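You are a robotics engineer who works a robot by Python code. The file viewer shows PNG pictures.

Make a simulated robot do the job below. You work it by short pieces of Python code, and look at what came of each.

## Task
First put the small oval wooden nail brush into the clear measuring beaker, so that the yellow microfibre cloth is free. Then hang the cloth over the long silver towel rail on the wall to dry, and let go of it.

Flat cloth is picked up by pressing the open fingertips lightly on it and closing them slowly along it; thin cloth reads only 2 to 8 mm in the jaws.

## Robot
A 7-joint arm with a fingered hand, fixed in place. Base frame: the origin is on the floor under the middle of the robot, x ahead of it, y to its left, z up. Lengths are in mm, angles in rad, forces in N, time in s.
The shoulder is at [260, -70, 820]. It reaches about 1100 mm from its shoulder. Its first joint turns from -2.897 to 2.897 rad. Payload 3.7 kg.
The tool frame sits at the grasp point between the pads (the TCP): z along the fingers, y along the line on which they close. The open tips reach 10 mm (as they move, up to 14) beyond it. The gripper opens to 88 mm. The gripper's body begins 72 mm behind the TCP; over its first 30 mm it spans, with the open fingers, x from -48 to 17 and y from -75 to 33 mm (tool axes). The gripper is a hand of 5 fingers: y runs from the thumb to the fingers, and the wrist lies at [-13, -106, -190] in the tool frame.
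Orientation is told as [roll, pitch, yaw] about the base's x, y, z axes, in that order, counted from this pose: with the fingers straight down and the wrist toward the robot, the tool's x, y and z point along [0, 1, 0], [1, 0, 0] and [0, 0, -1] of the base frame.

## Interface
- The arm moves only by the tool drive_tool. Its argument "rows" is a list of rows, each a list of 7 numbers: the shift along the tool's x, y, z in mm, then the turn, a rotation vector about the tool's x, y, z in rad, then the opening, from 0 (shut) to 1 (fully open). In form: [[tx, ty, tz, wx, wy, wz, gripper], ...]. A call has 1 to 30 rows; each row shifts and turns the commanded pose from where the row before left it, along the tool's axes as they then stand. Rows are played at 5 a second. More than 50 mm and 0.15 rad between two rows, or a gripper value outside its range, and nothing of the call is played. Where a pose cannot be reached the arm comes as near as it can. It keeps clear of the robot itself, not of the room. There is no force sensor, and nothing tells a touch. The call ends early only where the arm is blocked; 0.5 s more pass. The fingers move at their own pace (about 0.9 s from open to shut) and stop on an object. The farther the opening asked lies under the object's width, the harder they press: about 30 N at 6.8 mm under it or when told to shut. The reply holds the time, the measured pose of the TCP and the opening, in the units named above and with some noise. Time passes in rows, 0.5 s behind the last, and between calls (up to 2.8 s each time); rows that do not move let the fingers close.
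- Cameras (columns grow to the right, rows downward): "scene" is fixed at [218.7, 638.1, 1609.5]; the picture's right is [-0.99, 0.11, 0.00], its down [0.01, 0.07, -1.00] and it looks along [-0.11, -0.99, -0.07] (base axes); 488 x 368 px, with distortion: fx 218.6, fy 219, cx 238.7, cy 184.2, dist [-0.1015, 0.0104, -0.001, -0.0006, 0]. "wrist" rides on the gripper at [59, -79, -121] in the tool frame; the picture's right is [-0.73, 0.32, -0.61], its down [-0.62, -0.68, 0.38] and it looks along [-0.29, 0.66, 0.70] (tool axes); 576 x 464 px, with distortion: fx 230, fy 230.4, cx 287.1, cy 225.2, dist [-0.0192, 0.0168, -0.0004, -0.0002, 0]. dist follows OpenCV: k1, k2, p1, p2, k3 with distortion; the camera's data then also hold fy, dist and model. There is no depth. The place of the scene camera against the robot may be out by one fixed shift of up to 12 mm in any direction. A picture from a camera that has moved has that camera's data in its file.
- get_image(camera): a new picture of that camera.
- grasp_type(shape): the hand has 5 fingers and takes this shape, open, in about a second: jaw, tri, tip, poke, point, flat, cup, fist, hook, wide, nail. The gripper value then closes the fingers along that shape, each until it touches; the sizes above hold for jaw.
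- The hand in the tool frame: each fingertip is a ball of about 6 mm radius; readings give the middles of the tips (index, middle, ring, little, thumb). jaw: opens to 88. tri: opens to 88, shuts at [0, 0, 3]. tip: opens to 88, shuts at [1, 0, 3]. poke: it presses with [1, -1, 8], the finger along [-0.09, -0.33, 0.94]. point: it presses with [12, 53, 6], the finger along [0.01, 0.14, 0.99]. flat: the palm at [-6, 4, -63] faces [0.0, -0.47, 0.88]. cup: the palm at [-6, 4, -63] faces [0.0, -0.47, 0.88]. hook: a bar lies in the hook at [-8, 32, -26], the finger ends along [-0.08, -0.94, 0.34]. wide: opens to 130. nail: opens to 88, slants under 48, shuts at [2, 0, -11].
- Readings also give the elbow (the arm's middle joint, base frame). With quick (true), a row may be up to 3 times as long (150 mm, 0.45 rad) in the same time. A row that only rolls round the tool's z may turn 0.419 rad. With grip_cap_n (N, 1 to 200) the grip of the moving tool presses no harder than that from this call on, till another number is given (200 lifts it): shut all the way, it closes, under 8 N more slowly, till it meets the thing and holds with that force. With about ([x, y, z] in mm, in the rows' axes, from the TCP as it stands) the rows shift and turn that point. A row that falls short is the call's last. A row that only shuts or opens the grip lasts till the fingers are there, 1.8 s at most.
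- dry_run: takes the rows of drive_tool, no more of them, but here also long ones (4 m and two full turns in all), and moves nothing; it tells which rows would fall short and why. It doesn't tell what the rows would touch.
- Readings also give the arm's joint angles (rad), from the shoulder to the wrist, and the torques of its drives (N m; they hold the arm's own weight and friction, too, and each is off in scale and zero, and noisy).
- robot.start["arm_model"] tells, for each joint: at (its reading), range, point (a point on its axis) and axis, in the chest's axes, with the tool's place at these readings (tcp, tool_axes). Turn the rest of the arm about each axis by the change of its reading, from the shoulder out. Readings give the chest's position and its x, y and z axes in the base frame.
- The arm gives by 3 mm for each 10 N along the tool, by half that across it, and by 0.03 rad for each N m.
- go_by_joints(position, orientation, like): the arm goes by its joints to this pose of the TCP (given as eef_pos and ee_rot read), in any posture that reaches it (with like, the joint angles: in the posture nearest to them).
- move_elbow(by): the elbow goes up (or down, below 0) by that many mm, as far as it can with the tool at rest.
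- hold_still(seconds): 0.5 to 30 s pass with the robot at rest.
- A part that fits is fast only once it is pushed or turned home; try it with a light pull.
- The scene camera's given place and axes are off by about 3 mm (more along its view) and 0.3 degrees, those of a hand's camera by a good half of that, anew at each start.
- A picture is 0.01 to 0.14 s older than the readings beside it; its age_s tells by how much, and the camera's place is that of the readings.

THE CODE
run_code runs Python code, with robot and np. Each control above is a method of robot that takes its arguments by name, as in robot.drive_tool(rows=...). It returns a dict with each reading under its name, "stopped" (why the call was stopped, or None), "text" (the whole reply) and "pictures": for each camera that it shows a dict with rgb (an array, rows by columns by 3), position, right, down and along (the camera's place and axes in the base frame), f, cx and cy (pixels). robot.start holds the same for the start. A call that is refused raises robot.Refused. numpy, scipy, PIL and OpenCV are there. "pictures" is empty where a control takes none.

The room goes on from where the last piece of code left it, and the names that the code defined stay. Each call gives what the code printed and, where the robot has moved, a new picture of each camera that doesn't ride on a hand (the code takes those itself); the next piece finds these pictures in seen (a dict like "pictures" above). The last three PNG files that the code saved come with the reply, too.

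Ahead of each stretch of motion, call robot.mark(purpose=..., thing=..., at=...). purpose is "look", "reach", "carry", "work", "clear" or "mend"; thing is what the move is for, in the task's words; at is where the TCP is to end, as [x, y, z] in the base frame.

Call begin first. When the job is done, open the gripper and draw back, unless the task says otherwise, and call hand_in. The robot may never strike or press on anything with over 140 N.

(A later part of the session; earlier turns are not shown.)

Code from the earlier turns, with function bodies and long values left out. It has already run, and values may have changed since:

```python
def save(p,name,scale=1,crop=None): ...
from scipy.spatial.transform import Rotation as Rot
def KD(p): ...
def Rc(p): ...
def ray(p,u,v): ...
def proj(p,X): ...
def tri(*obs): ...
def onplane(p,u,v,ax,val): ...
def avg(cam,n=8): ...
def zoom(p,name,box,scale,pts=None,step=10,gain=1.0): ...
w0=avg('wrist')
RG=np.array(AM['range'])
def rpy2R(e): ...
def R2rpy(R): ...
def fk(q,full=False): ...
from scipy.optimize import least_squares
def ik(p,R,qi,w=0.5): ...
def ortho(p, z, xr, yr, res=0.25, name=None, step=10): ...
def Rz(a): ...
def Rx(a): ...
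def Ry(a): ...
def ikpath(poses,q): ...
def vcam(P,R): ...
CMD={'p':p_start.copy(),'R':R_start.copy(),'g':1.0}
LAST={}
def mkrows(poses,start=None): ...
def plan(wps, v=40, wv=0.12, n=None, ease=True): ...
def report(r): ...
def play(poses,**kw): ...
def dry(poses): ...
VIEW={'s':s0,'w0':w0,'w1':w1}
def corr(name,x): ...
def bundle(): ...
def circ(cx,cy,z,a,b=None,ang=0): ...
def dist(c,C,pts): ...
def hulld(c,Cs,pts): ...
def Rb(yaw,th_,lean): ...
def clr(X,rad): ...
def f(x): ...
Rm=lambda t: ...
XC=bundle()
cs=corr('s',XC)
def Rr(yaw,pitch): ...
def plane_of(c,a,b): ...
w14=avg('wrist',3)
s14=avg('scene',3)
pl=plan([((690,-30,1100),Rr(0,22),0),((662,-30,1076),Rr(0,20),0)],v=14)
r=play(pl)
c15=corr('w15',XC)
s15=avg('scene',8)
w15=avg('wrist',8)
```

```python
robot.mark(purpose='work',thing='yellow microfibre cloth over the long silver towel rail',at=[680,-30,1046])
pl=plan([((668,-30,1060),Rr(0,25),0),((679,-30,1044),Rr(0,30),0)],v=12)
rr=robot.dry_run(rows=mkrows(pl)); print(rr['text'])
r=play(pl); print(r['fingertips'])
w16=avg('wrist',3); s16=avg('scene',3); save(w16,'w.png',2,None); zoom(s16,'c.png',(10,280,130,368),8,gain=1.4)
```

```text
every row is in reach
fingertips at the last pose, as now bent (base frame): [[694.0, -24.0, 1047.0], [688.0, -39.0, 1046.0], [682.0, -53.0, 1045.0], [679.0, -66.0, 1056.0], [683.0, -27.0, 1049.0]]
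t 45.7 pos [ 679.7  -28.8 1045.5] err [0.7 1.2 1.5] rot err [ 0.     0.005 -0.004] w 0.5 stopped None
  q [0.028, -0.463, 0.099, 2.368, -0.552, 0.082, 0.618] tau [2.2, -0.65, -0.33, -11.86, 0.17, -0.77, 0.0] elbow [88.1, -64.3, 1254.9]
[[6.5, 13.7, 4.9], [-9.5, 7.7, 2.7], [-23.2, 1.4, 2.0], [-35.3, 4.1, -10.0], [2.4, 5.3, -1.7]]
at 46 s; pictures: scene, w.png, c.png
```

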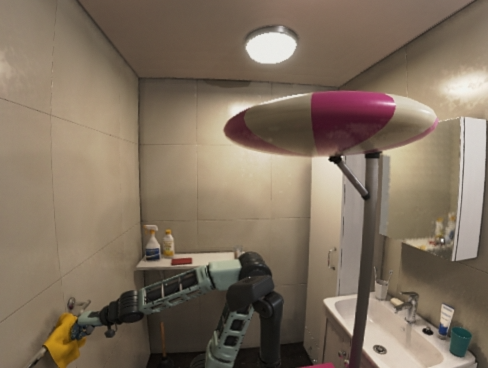

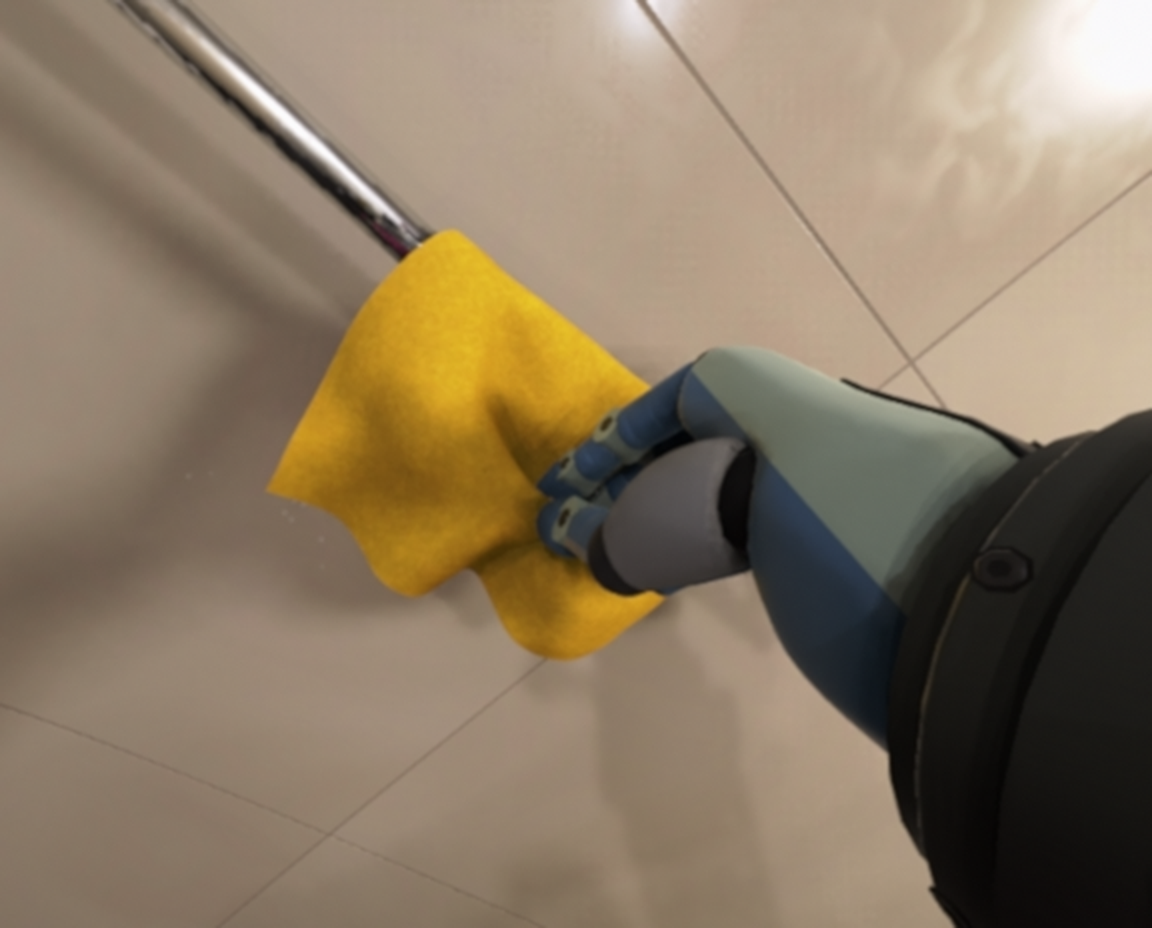

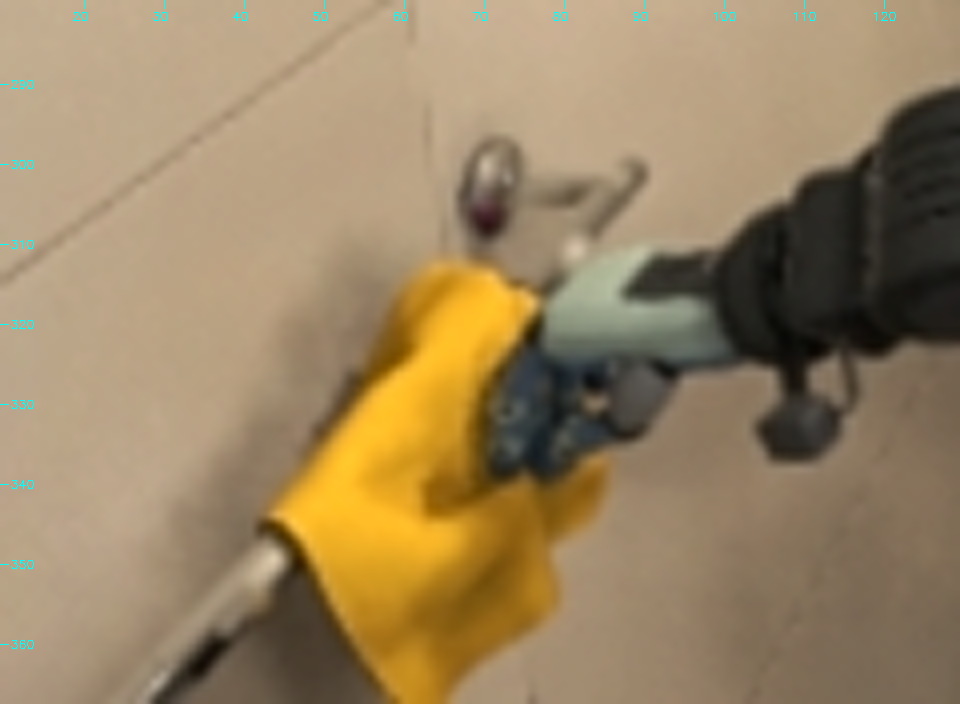

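```python
robot.mark(purpose='clear',thing='yellow microfibre cloth',at=[590,-30,1130])
R30=Rr(0,30)
poses=[((679,-30,1044),R30,0.08),((678,-30,1044),R30,0.16),((676,-30,1045),R30,0.24),((672,-30,1047),R30,0.32),((663,-30,1053),R30,0.38),((650,-30,1064),Rr(0,28),0.46),((632,-30,1082),Rr(0,25),0.6),((612,-30,1104),Rr(0,22),0.8),((597,-30,1122),Rr(0,19),1.0),((590,-30,1130),Rr(0,18),1.0)]
rr=robot.dry_run(rows=mkrows(poses)); print(rr['text'])
if 'every row is in reach' in rr['text']:
    r=play(poses); print(r['fingertips'])
    w17=avg('wrist',3); s17=avg('scene',3); save(w17,'w.png',2,None); zoom(s17,'c.png',(10,280,130,368),8,gain=1.4)
```

```text
every row is in reach
fingertips at the last pose, as now bent (base frame): [[605.0, -24.0, 1130.0], [599.0, -39.0, 1130.0], [594.0, -53.0, 1131.0], [592.0, -66.0, 1142.0], [596.0, -27.0, 1134.0]]
t 48.7 pos [ 592.5  -28.4 1131.1] err [2.5 1.6 1.1] rot err [-0.001  0.004 -0.005] w 86.9 stopped None
  q [-0.346, -0.627, -0.075, 2.157, -0.412, 0.707, 0.454] tau [1.5, 3.65, 0.32, -12.15, 0.13, -0.64, -0.05] elbow [34.6, -155.0, 1220.5]
[[4.7, 47.2, 3.6], [-10.1, 49.7, 3.2], [-22.6, 49.4, -0.5], [-36.0, 48.0, -16.2], [0.3, -50.1, 0.7]]
at 49 s; pictures: scene, w.png, c.png
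```

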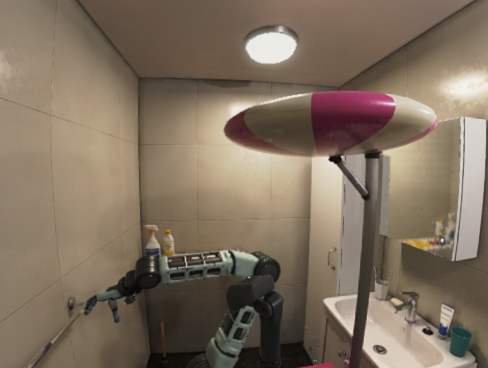

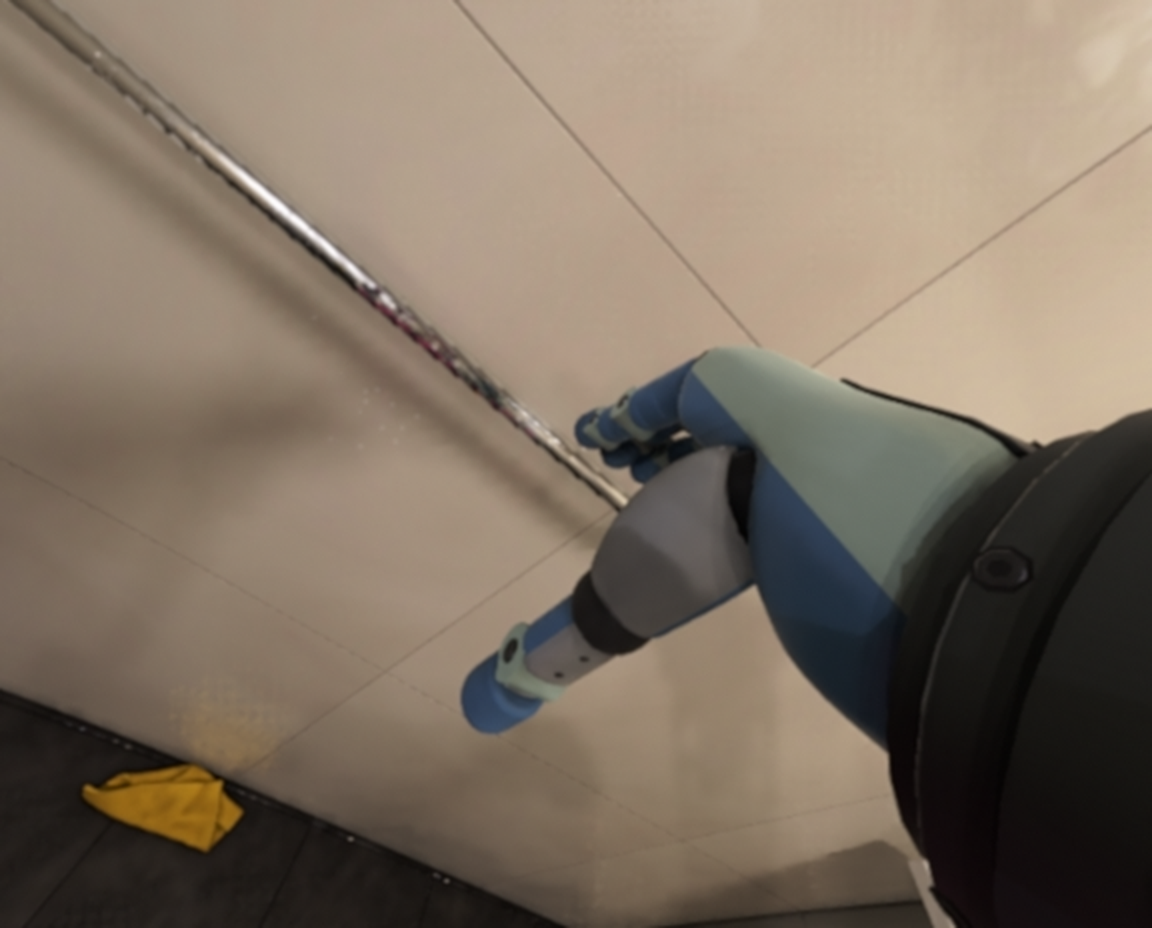

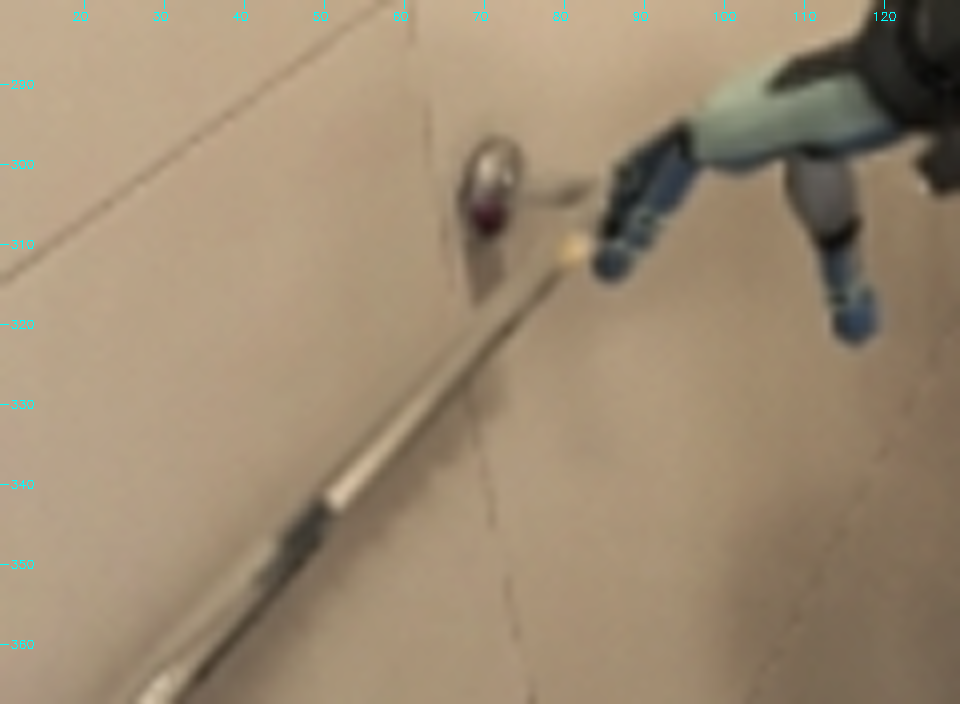

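```python
w17=avg('wrist',6); VIEW['w17']=w17; c17=corr('w17',XC)
zoom(w17,'a.png',(20,350,160,450),8,gain=1.3)
ortho(c17,8,(520,840),(-260,200),0.5,'b.png',20)
for uv in [(0,346),(100,386),(280,462)]: print('wall foot',onplane(c17,*uv,2,0))
c0=corr('w0',XC)
for uv in [(108,218),(103,264)]:
    print('base corner',[onplane(c0,*uv,2,z).round() for z in (100,200,300,400)])
print('wall foot w0',onplane(c0,0,94,2,0),onplane(c0,240,268,2,0))
```

```text
wall foot [794.229 236.717   0.   ]
wall foot [792.839 -92.822   0.   ]
wall foot [  801.133 -1012.552     0.   ]
base corner [array([ 553., -131.,  100.]), array([ 516., -156.,  200.]), array([ 479., -182.,  300.]), array([ 442., -207.,  400.])]
base corner [array([ 380., -261.,  100.]), array([ 357., -276.,  200.]), array([ 334., -291.,  300.]), array([ 312., -305.,  400.])]
wall foot w0 [794.57  573.883   0.   ] [ 795.052 -827.923    0.   ]
at 49 s; pictures: a.png, b.png
```

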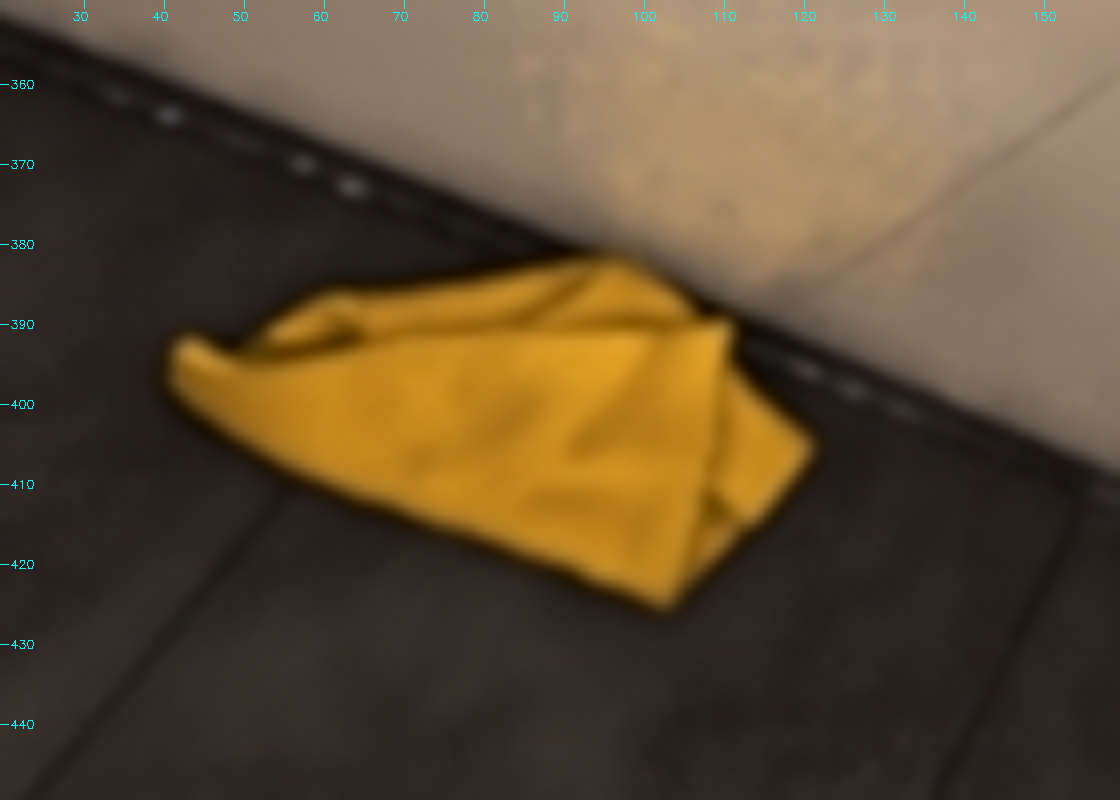

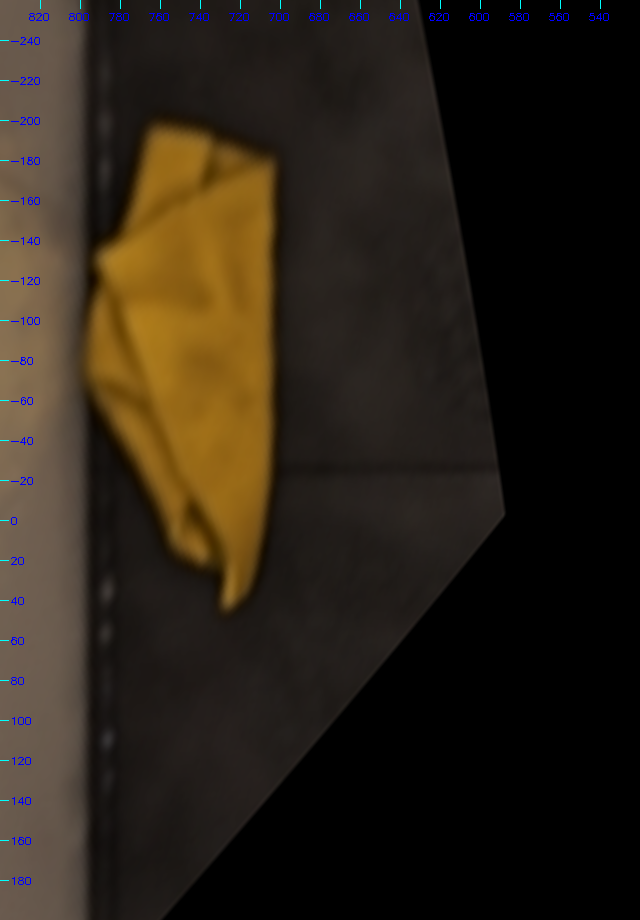

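```python
c15b=dict(c15)
print('front corner',tri((cs,72.7,363.3),(c15,155,267)))
VIEW['w16']=w16; c16=corr('w16',XC)
print('s16 crossing',tri((cs,44,344.5),(c16,224,116)),'bulge',tri((cs,78.5,355),(c16,205,297)),tri((cs,83,344),(c16,280,329)))
wps=[((600,-300,950),Rr(-35,8),1),((600,-470,620),Rr(-45,0),1),((615,-400,350),Rr(-35,0),1),((630,-230,200),Rr(-15,0),1)]
pl=plan(wps,v=46,wv=0.13); print(len(pl))
q=np.array(LAST['joint angles'])
for i,(P,R,g) in enumerate(pl):
    q,e=ik(P,R,q,w=2)
    if i%3==0 or i==len(pl)-1: print(P.round(),q.round(2),round(e,1),fk(q,True)[2][3].round())
for P,R in [((735,-60,10),Rr(20,0)),((735,-60,10),Rr(20,15)),((725,-160,10),Rr(-90,0)),((725,-160,10),Rr(90,0)),((725,20,10),Rr(90,0)),((725,20,10),Rr(-90,0))]:
    q2,e=ikpath([(P,R)],q); print(P,q2.round(2),round(e,1),fk(q2,True)[2][3].round())
r=robot.dry_run(rows=mkrows(pl)[:30]); print({k:v for k,v in r.items() if k!='pictures'})
```

```text
front corner (array([672.803,  29.346, 996.213]), [0.5, 0.5])
s16 crossing (array([ 728.457,   61.263, 1086.961]), [2.6, 2.6]) bulge (array([671.143,  -4.266, 997.584]), [0.1, 0.1]) (array([699.494, -80.434, 981.534]), [4.6, 4.6])
29
[ 591.  -45. 1124.] [-0.33 -0.63 -0.1   2.18 -0.42  0.7   0.45] 0.0 [  32. -155. 1221.]
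[ 596. -160. 1065.] [-0.21 -0.61 -0.27  2.27 -0.49  0.62  0.45] 0.0 [  33. -131. 1225.]
[ 600. -265.  986.] [-0.04 -0.46 -0.42  2.35 -0.58  0.46  0.52] 0.0 [  87.  -96. 1254.]
[ 600. -348.  892.] [ 0.   -0.23 -0.64  2.4  -0.59  0.2   0.5 ] 0.0 [ 187.  -96. 1282.]
[ 600. -425.  773.] [-0.02  0.25 -0.98  2.4  -1.21 -0.33  1.15] 0.0 [ 397. -103. 1267.]
[ 600. -468.  647.] [ 0.16  0.69 -0.9   2.36 -0.91 -0.66  1.02] 0.0 [ 566. -154. 1165.]
[ 603. -457.  516.] [ 0.22  1.03 -0.79  2.32 -0.64 -0.91  0.88] 0.0 [ 659. -188. 1036.]
[ 612. -416.  386.] [ 0.2   1.33 -0.65  2.24 -0.4  -1.07  0.78] 0.0 [ 707. -185.  901.]
[ 621. -349.  284.] [ 0.12  1.54 -0.53  2.14 -0.26 -1.18  0.68] 0.0 [ 722. -148.  798.]
[ 629. -245.  208.] [-0.03  1.68 -0.4   2.07 -0.12 -1.23  0.56] 0.0 [720. -73. 730.]
[ 630. -230.  200.] [-0.05  1.69 -0.38  2.06 -0.1  -1.23  0.54] 0.0 [718. -61. 724.]
(735, -60, 10) [-0.29  2.   -0.33  1.4  -0.24 -0.95  0.38] 0.0 [656.  31. 591.]
(735, -60, 10) [-0.15  2.06 -0.24  1.36 -0.21 -1.22  0.19] 0.0 [650. -22. 565.]
(725, -160, 10) [ 0.01  1.94  0.05  1.23  1.51 -0.7   0.04] 0.0 [680. -74. 614.]
(725, -160, 10) [ 0.01  2.06 -0.54  1.03 -1.39 -1.11  0.11] 0.0 [655. -95. 570.]
(725, 20, 10) [-0.42  2.06 -0.54  1.16 -1.04 -1.11  0.2 ] 0.0 [630.  70. 570.]
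(725, 20, 10) [-0.17  1.98  0.3   1.11  1.63 -0.92 -0.02] 0.0 [663.  11. 596.]
{'stopped': None, 'text': 'would fall short: row 25, 26, 27, 28, 29 (row 25: joint 5 at its end (1 is at the shoulder); short by 17.0 mm and 0.017 rad; another posture of the arm reaches the last pose)\nfingertips at the last pose, as now bent (base frame): [[677.0, -238.0, 198.0], [675.0, -253.0, 197.0], [672.0, -265.0, 201.0], [667.0, -278.0, 217.0], [582.0, -217.0, 200.0]]', 'would fall short': 'row 25, 26, 27, 28, 29 (row 25: joint 5 at its end (1 is at the shoulder); short by 17.0 mm and 0.017 rad; another posture of the arm reaches the last pose)', 'fingertips at the last pose, as now bent (base frame)': [[677.0, -238.0, 198.0], [675.0, -253.0, 197.0], [672.0, -265.0, 201.0], [667.0, -278.0, 217.0], [582.0, -217.0, 200.0]]}
at 49 s; pictures: scene
```

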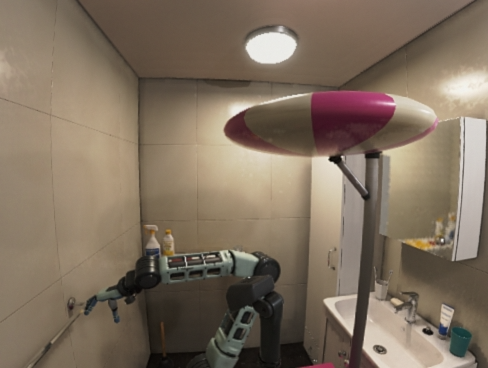

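```python
def ikfix(P,R,j1,qi):
    def f(x):
        a,B=fk(np.r_[j1,x]); return np.r_[a-P,300*Rot.from_matrix(B@R.T).as_rotvec()]
    r=least_squares(f,np.clip(qi[1:],RG[1:,0]+1e-3,RG[1:,1]-1e-3),bounds=(RG[1:,0],RG[1:,1])); return np.r_[j1,r.x],np.linalg.norm(r.fun)
HAND=np.array([[0,55,0],[0,-52,0],[-36,50,-16],[0,40,-60],[-40,35,-60],[59,-80,-121],[0,0,5]])
def room(X):
    d=[795-X[0], np.hypot(np.hypot(X[0]-731,X[2]-1074),max(-210-X[1],0))-9, X[2]]
    return min(d)
def boxd(X): return np.linalg.norm([max(X[0]-385,0),max(-270-X[1],0),max(X[2]-660,0)])
def checkq(qa,qb,n=25,verbose=False):
    pa,pb=fk(qa)[0],fk(qb)[0]; u=(pb-pa)/np.linalg.norm(pb-pa); res=[]
    for t in np.linspace(0,1,n):
        p,R,pts=fk(qa+(qb-qa)*t,True)
        el=min(room(pts[3]+(pts[5]-pts[3])*s_) for s_ in np.linspace(0,1,6))-60
        hd=min(room(p+R@h) for h in HAND)-10
        bx=min([boxd(p+R@h)-20 for h in HAND]+[boxd(pts[5])-55])
        dev=np.linalg.norm((p-pa)-u*((p-pa)@u)); res.append((el,hd,bx,dev))
        if verbose: print(p.round(),pts[3].round(),R[:,2].round(2),np.round(res[-1]))
    res=np.array(res); return dict(arm=res[:,0].min().round(),hand=res[:,1].min().round(),box=res[:,2].min().round(),dev=res[:,3].max().round())
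qA=np.array(LAST['joint angles'])
PL=np.array([645,-150,170.]); RL=Rr(0,0)
for j1 in (0.3,0.45,0.6):
    qB,e=ikfix(PL,RL,j1,np.array([j1,1.7,0.3,2,0,-1.2,0.5])); print(j1,qB,round(e,2),fk(qB,True)[2][3].round(),checkq(qA,qB))
qB,e=ikfix(PL,RL,0.45,np.array([j1,1.7,0.3,2,0,-1.2,0.5]))
for P,R,j1 in [((600,-400,700),Rr(-35,0),0.75),((600,-380,620),Rr(-35,0),0.75),((590,-400,750),Rr(-35,0),0.8)]:
    qM,e=ikfix(np.array(P),R,j1,np.array([j1,.5,0,2.3,0,-.5,0.5])); print(qM,round(e,2),fk(qM,True)[2][3].round(),checkq(qA,qM),checkq(qM,qB))
```

```text
0.3 [ 0.3    1.654 -0.012  2.005 -0.206 -1.15  -0.149] 0.0 [ 701. -208.  740.] {'arm': np.float64(-46.0), 'hand': np.float64(-173.0), 'box': np.float64(99.0), 'dev': np.float64(287.0)}
0.45 [ 0.45   1.659  0.089  2.005 -0.218 -1.115 -0.328] 0.0 [ 677. -268.  738.] {'arm': np.float64(-45.0), 'hand': np.float64(-169.0), 'box': np.float64(99.0), 'dev': np.float64(282.0)}
0.6 [ 0.6    1.68   0.189  2.005 -0.222 -1.078 -0.512] 0.0 [ 644. -324.  729.] {'arm': np.float64(-44.0), 'hand': np.float64(-164.0), 'box': np.float64(99.0), 'dev': np.float64(277.0)}
[ 0.75   0.291 -0.109  2.456 -0.629 -0.292  0.432] 0.0 [ 384. -193. 1255.] {'arm': np.float64(79.0), 'hand': np.float64(-8.0), 'box': np.float64(183.0), 'dev': np.float64(114.0)} {'arm': np.float64(57.0), 'hand': np.float64(12.0), 'box': np.float64(99.0), 'dev': np.float64(101.0)}
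[ 0.75   0.488 -0.068  2.509 -0.299 -0.512  0.122] 0.0 [ 445. -247. 1213.] {'arm': np.float64(62.0), 'hand': np.float64(-8.0), 'box': np.float64(147.0), 'dev': np.float64(134.0)} {'arm': np.float64(58.0), 'hand': np.float64(37.0), 'box': np.float64(99.0), 'dev': np.float64(77.0)}
[ 0.8    0.164 -0.074  2.441 -1.064 -0.19   0.853] 0.0 [ 340. -157. 1274.] {'arm': np.float64(97.0), 'hand': np.float64(-8.0), 'box': np.float64(191.0), 'dev': np.float64(108.0)} {'arm': np.float64(57.0), 'hand': np.float64(-4.0), 'box': np.float64(99.0), 'dev': np.float64(117.0)}
at 49 s; pictures: none, as the robot has not moved
```

```python
out_=[]
for PLc,yawL in [((630,-170,170),-5),((620,-200,170),-10)]:
  qB,e=ikfix(np.array(PLc),Rr(yawL,0),0.5,np.array([.5,1.7,0.3,2,0,-1.2,0.]))
  for P,yaw,j1 in [((500,-500,700),-55,1.0),((450,-520,680),-60,1.1),((420,-540,750),-65,1.2),((480,-480,620),-55,1.0),((400,-520,650),-70,1.2),((450,-500,800),-60,1.1)]:
    qM,e=ikfix(np.array(P),Rr(yaw,0),j1,np.array([j1,.5,0,2.3,0,-.5,0.2])); 
    print(PLc,P,qM.round(2),round(e,2),[float(v) for v in checkq(qA,qM).values()],[float(v) for v in checkq(qM,qB).values()])
```

```text
(630, -170, 170) (500, -500, 700) [ 1.    0.31 -0.14  2.41 -0.54 -0.26  0.42] 0.0 [96.0, -6.0, 190.0, 145.0] [69.0, 49.0, 83.0, 119.0]
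(630, -170, 170) (450, -520, 680) [ 1.1   0.36 -0.15  2.43 -0.52 -0.33  0.38] 0.0 [101.0, -7.0, 190.0, 163.0] [69.0, 63.0, 83.0, 123.0]
(630, -170, 170) (420, -540, 750) [ 1.2   0.21 -0.11  2.37 -1.   -0.15  0.87] 0.0 [128.0, -3.0, 221.0, 160.0] [69.0, 43.0, 83.0, 150.0]
(630, -170, 170) (480, -480, 620) [ 1.    0.5  -0.16  2.5  -0.36 -0.52  0.21] 0.0 [80.0, -8.0, 145.0, 169.0] [69.0, 75.0, 83.0, 97.0]
(630, -170, 170) (400, -520, 650) [ 1.2   0.41 -0.13  2.49 -0.25 -0.41  0.19] 0.0 [101.0, -1.0, 175.0, 182.0] [69.0, 79.0, 83.0, 124.0]
(630, -170, 170) (450, -500, 800) [ 1.1   0.06 -0.12  2.39 -1.97 -0.12  1.84] 0.0 [147.0, 15.0, 215.0, 159.0] [69.0, 20.0, 83.0, 146.0]
(620, -200, 170) (500, -500, 700) [ 1.    0.31 -0.14  2.41 -0.54 -0.26  0.42] 0.0 [96.0, -6.0, 190.0, 145.0] [70.0, 60.0, 73.0, 115.0]
(620, -200, 170) (450, -520, 680) [ 1.1   0.36 -0.15  2.43 -0.52 -0.33  0.38] 0.0 [101.0, -7.0, 190.0, 163.0] [70.0, 74.0, 73.0, 119.0]
(620, -200, 170) (420, -540, 750) [ 1.2   0.21 -0.11  2.37 -1.   -0.15  0.87] 0.0 [128.0, -3.0, 221.0, 160.0] [70.0, 55.0, 73.0, 145.0]
(620, -200, 170) (480, -480, 620) [ 1.    0.5  -0.16  2.5  -0.36 -0.52  0.21] 0.0 [80.0, -8.0, 145.0, 169.0] [70.0, 86.0, 73.0, 93.0]
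(620, -200, 170) (400, -520, 650) [ 1.2   0.41 -0.13  2.49 -0.25 -0.41  0.19] 0.0 [101.0, -1.0, 175.0, 182.0] [70.0, 91.0, 73.0, 119.0]
(620, -200, 170) (450, -500, 800) [ 1.1   0.06 -0.12  2.39 -1.97 -0.12  1.84] 0.0 [147.0, 15.0, 215.0, 159.0] [70.0, 30.0, 73.0, 144.0]
at 49 s; pictures: none, as the robot has not moved
```

```python
def simik(pl,q):
    qs=[]
    for P,R,g in pl:
        q,e=ik(P,R,q,w=2); qs.append(q)
    return np.array(qs)
PL=np.array([620,-200,170.]); RL=Rr(-10,0)
for P,yaw,pit in [((480,-430,950),-50,0),((450,-500,900),-60,-5),((420,-520,850),-65,-10),((400,-560,850),-70,-5),((380,-560,800),-75,-10)]:
    pl=plan([(P,Rr(yaw,pit),1)],v=46,wv=.13); qs=simik(pl,qA); q=qs[-1]
    for j1 in (0.5,0.7):
        qB,e=ikfix(PL,RL,j1,np.array([.5,1.7,0.3,2,0,-1.2,0.]))
        print(P,q.round(2),'min j6',qs[:,5].min().round(2),j1,[float(v) for v in checkq(q,qB).values()])
```

```text
(480, -430, 950) [-0.03 -0.43 -0.85  2.27 -0.61  0.58  0.41] min j6 0.58 0.5 [22.0, -40.0, 73.0, 240.0]
(480, -430, 950) [-0.03 -0.43 -0.85  2.27 -0.61  0.58  0.41] min j6 0.58 0.7 [51.0, -14.0, 73.0, 225.0]
(450, -500, 900) [-0.23 -0.28 -1.26  2.21 -0.52  0.5   0.35] min j6 0.5 0.5 [14.0, -22.0, 73.0, 247.0]
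(450, -500, 900) [-0.23 -0.28 -1.26  2.21 -0.52  0.5   0.35] min j6 0.5 0.7 [32.0, 10.0, 73.0, 228.0]
(420, -520, 850) [-0.52 -0.29 -1.62  2.22 -0.59  0.49  0.43] min j6 0.49 0.5 [6.0, -27.0, 73.0, 276.0]
(420, -520, 850) [-0.52 -0.29 -1.62  2.22 -0.59  0.49  0.43] min j6 0.49 0.7 [18.0, 8.0, 73.0, 251.0]
(400, -560, 850) [-0.58 -0.29 -1.76  2.19 -0.71  0.41  0.55] min j6 0.4 0.5 [4.0, -36.0, 73.0, 298.0]
(400, -560, 850) [-0.58 -0.29 -1.76  2.19 -0.71  0.41  0.55] min j6 0.4 0.7 [16.0, 0.0, 73.0, 270.0]
(380, -560, 800) [-0.77 -0.34 -1.97  2.22 -0.85  0.43  0.73] min j6 0.39 0.5 [1.0, -41.0, 73.0, 331.0]
(380, -560, 800) [-0.77 -0.34 -1.97  2.22 -0.85  0.43  0.73] min j6 0.39 0.7 [10.0, -4.0, 73.0, 301.0]
at 49 s; pictures: none, as the robot has not moved
```

```python
import time
def shelfd(X): return np.linalg.norm([max(-30-X[0],0),max(X[1]+855,0),max(abs(X[2]-920)-12,0)])
def score(qa,qb,n=10,extra=None):
    pa,pb=fk(qa)[0],fk(qb)[0]; u=(pb-pa)/np.linalg.norm(pb-pa); m=1e9; dv=0; sink=0
    for t in np.linspace(0,1,n):
        p,R,pts=fk(qa+(qb-qa)*t,True)
        H=[p+R@h for h in HAND]
        if extra is not None: H+= [p+np.array(e) for e in extra]
        m=min(m,room(pts[3])-60,min(min(room(h),boxd(h),shelfd(h)) for h in H)-10,boxd(pts[5])-55)
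        dv=max(dv,np.linalg.norm((p-pa)-u*((p-pa)@u))); sink=max(sink,min(pa[2],pb[2])-p[2])
    return m,dv,sink
qB,e=ikfix(PL,RL,0.6,np.array([.5,1.7,0.3,2,0,-1.2,0.])); print(qB,e)
rng=np.random.default_rng(0); t0=time.time()
def val(q):
    a=score(qA,q);b=score(q,qB); return min(a[0],b[0],70)-max(0,max(a[1],b[1])-170)-2*max(0,max(a[2],b[2])-30)-3*np.abs(q[[2,4,6]]-[0,-.3,.2]).sum()
best=np.array([1.1,0.1,0,2.4,-.3,-.1,.2]); bv=val(best)
while time.time()-t0<25:
    q=np.clip(best+rng.normal(size=7)*0.12*(rng.random(7)<.5),RG[:,0]+.1,RG[:,1]-.1); v=val(q)
    if v>bv: best,bv=q,v
print(best,bv,fk(best)[0],R2rpy(fk(best)[1])); qM=best
print(checkq(qA,qM,12,True)); print(checkq(qM,qB,12,True))
```

```text
[ 0.6    1.672  0.096  2.023 -0.194 -1.148 -0.329] 6.354242244489593e-13
[ 0.915 -0.189  0.001  2.466 -0.298  1.357  0.201] 69.98828312555321 [ 329.582 -236.2    875.697] [-0.641  1.017 -1.467]
[ 590.  -30. 1132.] [  36. -155. 1222.] [ 0.31 -0.   -0.95] [295.  97. 462.   0.]
[ 592.  -66. 1096.] [  43. -125. 1232.] [ 0.18 -0.07 -0.98] [268.  73. 433.  33.]
[ 585. -102. 1060.] [  55.  -98. 1240.] [ 0.05 -0.11 -0.99] [242.  74. 404.  60.]
[ 571. -137. 1028.] [  70.  -74. 1248.] [-0.09 -0.12 -0.99] [219.  98. 375.  79.]
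[ 551. -168.  997.] [  88.  -54. 1255.] [-0.23 -0.1  -0.97] [199. 114. 346.  91.]
[ 525. -195.  970.] [ 108.  -38. 1262.] [-0.36 -0.05 -0.93] [183. 144. 315.  95.]
[ 495. -217.  946.] [ 130.  -26. 1268.] [-0.48  0.03 -0.88] [173. 184. 282.  93.]
[ 462. -233.  925.] [ 152.  -19. 1273.] [-0.57  0.13 -0.81] [169. 196. 241.  83.]
[ 428. -242.  908.] [ 174.  -17. 1277.] [-0.64  0.24 -0.73] [173. 212. 205.  68.]
[ 393. -246.  894.] [ 195.  -19. 1281.] [-0.68  0.37 -0.64] [187. 232. 177.  49.]
[ 360. -243.  883.] [ 215.  -25. 1284.] [-0.69  0.49 -0.53] [209. 255. 160.  25.]
[ 330. -236.  876.] [ 232.  -34. 1286.] [-0.67  0.62 -0.42] [237. 280. 149.   0.]
{'arm': np.float64(169.0), 'hand': np.float64(73.0), 'box': np.float64(149.0), 'dev': np.float64(95.0)}
[ 330. -236.  876.] [ 232.  -34. 1286.] [-0.67  0.62 -0.42] [237. 280. 149.   0.]
[ 379. -280.  823.] [ 281.  -96. 1287.] [-0.69  0.53 -0.5 ] [219. 267. 104.  53.]
[ 430. -314.  763.] [ 333. -154. 1275.] [-0.68  0.44 -0.58] [209. 263.  93.  98.]
[ 480. -338.  697.] [ 387. -207. 1250.] [-0.66  0.37 -0.66] [188. 230.  92. 133.]
[ 528. -351.  627.] [ 439. -253. 1213.] [-0.61  0.3  -0.73] [161. 196. 106. 157.]
[ 570. -353.  554.] [ 489. -291. 1164.] [-0.55  0.24 -0.8 ] [141. 153. 142. 168.]
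[ 606. -345.  481.] [ 535. -320. 1106.] [-0.47  0.19 -0.86] [129. 119. 169. 168.]
[ 632. -328.  409.] [ 575. -340. 1039.] [-0.38  0.15 -0.91] [126.  95. 180. 156.]
[ 647. -303.  340.] [ 606. -350.  966.] [-0.29  0.12 -0.95] [129.  83. 166. 132.]
[ 651. -273.  276.] [ 629. -351.  890.] [-0.19  0.08 -0.98] [106.  81. 144.  97.]
[ 642. -238.  219.] [ 641. -343.  811.] [-0.09  0.04 -0.99] [ 94.  89. 114.  53.]
[ 620. -200.  170.] [ 642. -327.  732.] [ 0.  0. -1.] [ 93. 111.  73.   0.]
{'arm': np.float64(93.0), 'hand': np.float64(81.0), 'box': np.float64(73.0), 'dev': np.float64(168.0)}
at 49 s; pictures: none, as the robot has not moved
```

```python
for q in ([1.1,0.1,0,2.35,-.3,0.5,.2],[1.1,0.3,0,2.35,-.3,0.5,.2],[1.1,0.4,0,2.35,-.3,0.6,.2],[1.0,0.4,0,2.3,-.3,0.7,.2],[1.15,0.1,0,2.3,-.3,0.35,.2],[1.1,0.25,0,2.25,-.3,0.6,.2]):
    q=np.array(q); p,R=fk(q); print(q,p.round(),R[:,2].round(2),[float(v) for v in checkq(qA,q).values()],[float(v) for v in checkq(q,qB).values()],np.round([score(qA,q)[2],score(q,qB)[2]]))
```

```text
[ 1.1   0.1   0.    2.35 -0.3   0.5   0.2 ] [ 424. -436.  772.] [-0.33  0.31 -0.89] [126.0, 28.0, 163.0, 116.0] [93.0, 69.0, 73.0, 150.0] [0 0]
[ 1.1   0.3   0.    2.35 -0.3   0.5   0.2 ] [ 416. -420.  694.] [-0.4   0.46 -0.79] [90.0, 23.0, 110.0, 133.0] [93.0, 88.0, 73.0, 121.0] [0 0]
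[ 1.1   0.4   0.    2.35 -0.3   0.6   0.2 ] [ 396. -392.  662.] [-0.48  0.58 -0.66] [76.0, 25.0, 78.0, 142.0] [93.0, 100.0, 73.0, 106.0] [0. 0.]
[ 1.   0.4  0.   2.3 -0.3  0.7  0.2] [ 428. -386.  677.] [-0.56  0.55 -0.62] [61.0, 24.0, 87.0, 130.0] [93.0, 95.0, 73.0, 101.0] [0 0]
[ 1.15  0.1   0.    2.3  -0.3   0.35  0.2 ] [ 436. -491.  794.] [-0.22  0.16 -0.96] [132.0, 17.0, 210.0, 122.0] [93.0, 60.0, 73.0, 158.0] [0 0]
[ 1.1   0.25  0.    2.25 -0.3   0.6   0.2 ] [ 429. -457.  740.] [-0.4   0.42 -0.82] [97.0, 21.0, 165.0, 126.0] [93.0, 77.0, 73.0, 135.0] [0 0]
at 49 s; pictures: none, as the robot has not moved
```

```python
qM=np.array([1.1,0.0,0,2.36,-.3,0.62,.2]); pM,RM=fk(qM)
print(pM,R2rpy(RM),checkq(qA,qM),checkq(qM,qB))
def goj(q=None,P=None,R=None):
    if P is None: P,R=fk(q)
    r=robot.go_by_joints(position=[float(v) for v in P],orientation=[float(v) for v in R2rpy(R)],like=[float(v) for v in q])
    CMD['p'],CMD['R']=np.array(P,float),R; report(r); return r
robot.mark(purpose='mend',thing='yellow microfibre cloth, fallen on the floor',at=PL.tolist())
if checkq(qA,qM)['hand']>35:
    r=goj(qM)
    qn=np.array(LAST['joint angles']); print(checkq(qn,qB))
    w18=avg('wrist',2); save(w18,'w.png',1.5)
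```

```text
[ 406.158 -414.498  806.693] [-0.199  0.46  -1.174] {'arm': np.float64(146.0), 'hand': np.float64(38.0), 'box': np.float64(178.0), 'dev': np.float64(107.0)} {'arm': np.float64(93.0), 'hand': np.float64(66.0), 'box': np.float64(73.0), 'dev': np.float64(166.0)}
t 52.7 pos [ 405.2 -414.9  807. ] err [-0.958 -0.402  0.307] rot err [-0.001  0.001 -0.001] w 85.3 stopped None
  q [1.04, -0.003, -0.063, 2.358, -0.298, 0.623, 0.195] tau [1.63, -12.88, -0.19, -9.3, 0.08, -0.22, -0.04] elbow [278.1, -106.9, 1283.8]
{'arm': np.float64(93.0), 'hand': np.float64(68.0), 'box': np.float64(73.0), 'dev': np.float64(166.0)}
at 53 s; pictures: scene, w.png
```

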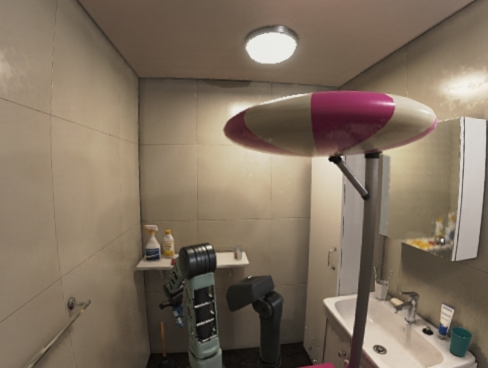

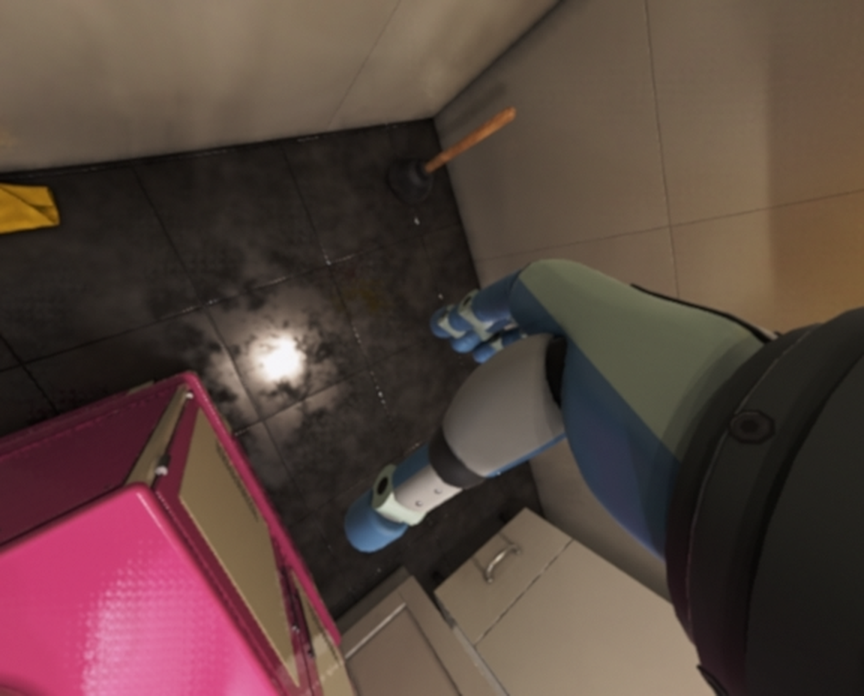

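```python
top=tri((w0,108.5,218.5),(w18,94,322)); bot=tri((w0,103.5,264),(w18,127,248)); print(top,bot)
if max(top[0][0],bot[0][0])<420 and min(top[0][1],bot[0][1])>-300:
    r=goj(qB)
    w19=avg('wrist',6); save(w19,'w.png',2)
```

```text
(array([ 368.501, -259.433,  609.511]), [0.1, 0.1]) (array([ 375.314, -263.93 ,  135.373]), [0.7, 0.7])
t 58.5 pos [ 619.5 -198.7  168.9] err [-0.5  1.3 -1.1] rot err [ 0.005  0.005 -0.004] w 85.3 stopped None
  q [0.585, 1.665, 0.086, 2.028, -0.192, -1.148, -0.305] tau [1.95, -28.99, 1.02, 2.63, 0.03, -0.43, 0.01] elbow [647.7, -320.0, 732.8]
at 58 s; pictures: scene, w.png
```

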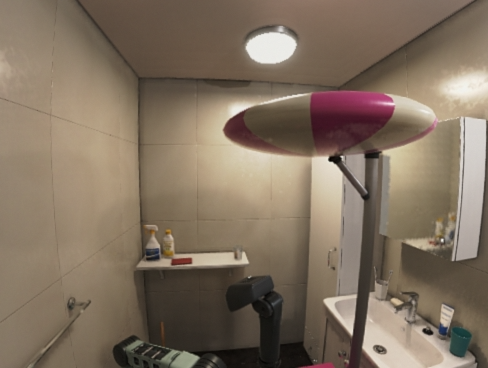

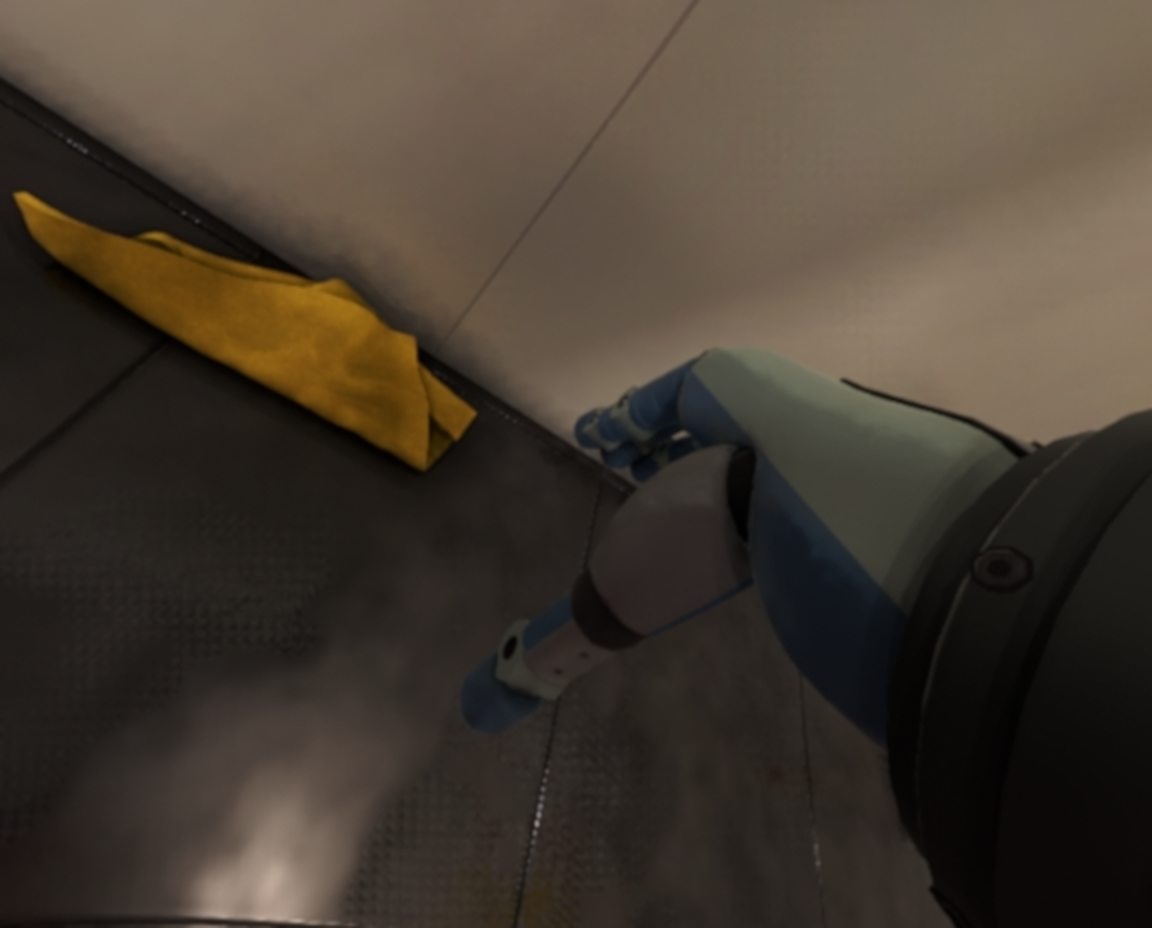

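```python
w19=avg('wrist',12); VIEW['w19']=w19; c19=corr('w19',XC)
zoom(w19,'a.png',(0,80,260,250),5,gain=2.0,step=20)
g=dict(c19); g['rgb']=np.clip(w19['rgb']*2.0,0,255).astype(np.uint8)
ortho(g,6,(660,830),(-230,80),0.3,'b.png',20)
for nm,a,b in [('A',(111,389.7),(208,168.5)),('fold-',(103,425.5),(212.5,235)),('C',(121.5,405.5),(238.5,206)),('B',(42,392.5),(9,96.5)),('hump',(96,381.5),(170,139.5)),('D',(61,386),(76,116))]:
    print(nm,tri((c17,*a),(c19,*b)))
print(onplane(c19,0,37,2,0),onplane(c19,300,232,2,0))
```

```text
A (array([ 791.455, -132.295,   14.586]), [0.5, 0.5])
fold- (array([ 703.367, -180.804,    6.358]), [0.7, 0.7])
C (array([ 763.597, -196.607,   12.896]), [0.1, 0.1])
B (array([723.183,  43.631,  23.488]), [0.3, 0.3])
hump (array([796.253, -71.24 ,  15.736]), [1.2, 1.2])
D (array([754.555,  12.666,   8.204]), [0.2, 0.2])
[798.758 106.601   0.   ] [ 797.584 -324.007    0.   ]
at 58 s; pictures: a.png, b.png
```

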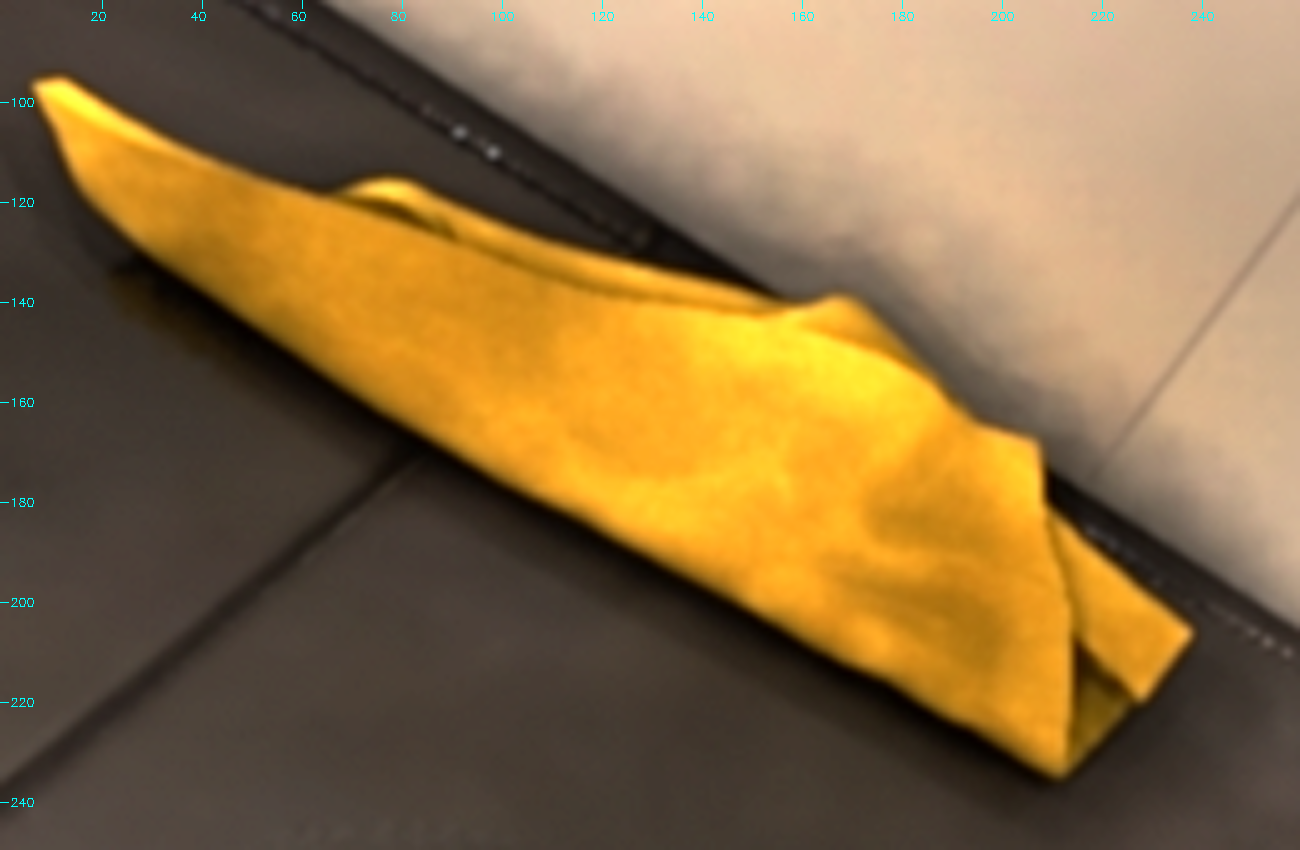

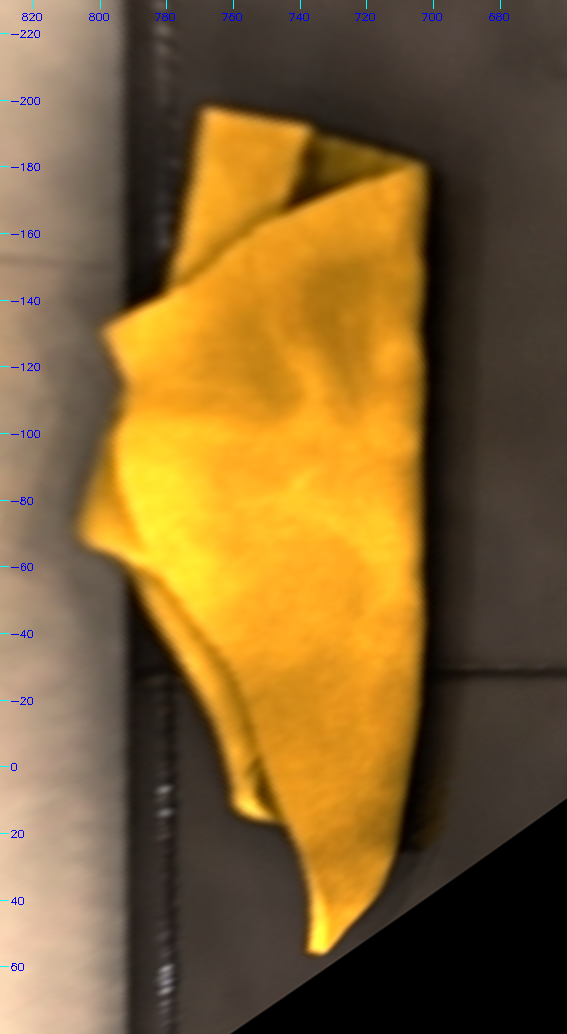

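```python
PF=np.array([722,24,65.]); RF=Rr(0,0)
pl=plan([((690,-50,115),Rr(-3,0),0.8),(PF,RF,0.6)],v=42)
qn=np.array(LAST['joint angles'])
for q in simik(pl+[(PF-[0,0,55],RF,.6)],qn): print(q.round(2),fk(q,True)[2][3].round(),fk(q)[0].round())
r=robot.dry_run(rows=mkrows(pl+[(PF-[0,0,55],RF,.6)])); print(r['text'])
```

```text
[ 0.56  1.68  0.1   2.02 -0.17 -1.15 -0.32] [ 651. -312.  730.] [ 626. -188.  167.]
[ 0.52  1.69  0.13  2.   -0.14 -1.15 -0.34] [ 660. -294.  723.] [ 638. -163.  161.]
[ 0.46  1.72  0.17  1.96 -0.09 -1.13 -0.36] [ 671. -268.  712.] [ 653. -130.  150.]
[ 0.41  1.74  0.21  1.91 -0.04 -1.12 -0.38] [ 679. -243.  700.] [668. -98. 138.]
[ 0.36  1.77  0.24  1.85 -0.01 -1.09 -0.41] [ 685. -218.  687.] [682. -67. 123.]
[ 0.3   1.8   0.27  1.79  0.03 -1.06 -0.43] [ 688. -193.  674.] [696. -37. 108.]
[ 0.25  1.84  0.3   1.71  0.06 -1.03 -0.45] [ 688. -167.  657.] [709.  -7.  89.]
[ 0.21  1.87  0.32  1.64  0.08 -1.   -0.47] [ 687. -148.  643.] [718.  14.  73.]
[ 0.19  1.89  0.33  1.6   0.09 -0.99 -0.48] [ 685. -139.  636.] [722.  24.  65.]
[ 0.17  2.    0.33  1.43  0.07 -0.93 -0.46] [ 663. -128.  589.] [722.  24.  10.]
every row is in reach
fingertips at the last pose, as now bent (base frame): [[769.0, 29.0, 7.0], [771.0, 14.0, 6.0], [772.0, 1.0, 10.0], [770.0, -12.0, 26.0], [672.0, 24.0, 9.0]]
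at 58 s; pictures: scene
```

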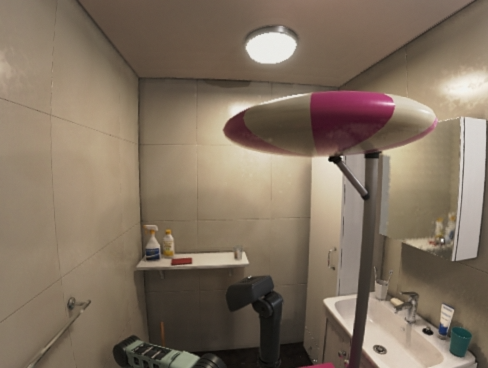

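```python
robot.mark(purpose='mend',thing='yellow microfibre cloth, its free corner',at=[722,24,11])
pl=plan([((690,-50,115),Rr(-3,0),0.65),(PF,RF,0.55)],v=42)
r=play(pl); print(r['fingertips'])
w20=avg('wrist',12); VIEW['w20']=w20; c20=corr('w20',XC)
zoom(w20,'a.png',(130,150,400,420),4,gain=2.2,step=20)
g=dict(c20); g['rgb']=np.clip(w20['rgb']*2.2,0,255).astype(np.uint8)
ortho(g,6,(670,800),(-80,80),0.2,'b.png',10)
```

```text
t 60.7 pos [721.6  24.2  66.8] err [-0.4  0.2  1.8] rot err [-0.001 -0.002 -0.003] w 41.9 stopped None
  q [0.194, 1.887, 0.333, 1.611, 0.093, -0.995, -0.476] tau [1.48, -28.98, 3.65, 0.78, 0.12, -0.43, -0.03] elbow [684.5, -137.2, 636.0]
[[4.6, 27.0, 2.4], [-9.6, 29.5, 3.0], [-23.3, 30.8, 0.1], [-35.5, 29.4, -8.5], [-0.1, -24.6, 2.7]]
at 61 s; pictures: scene, a.png, b.png
```

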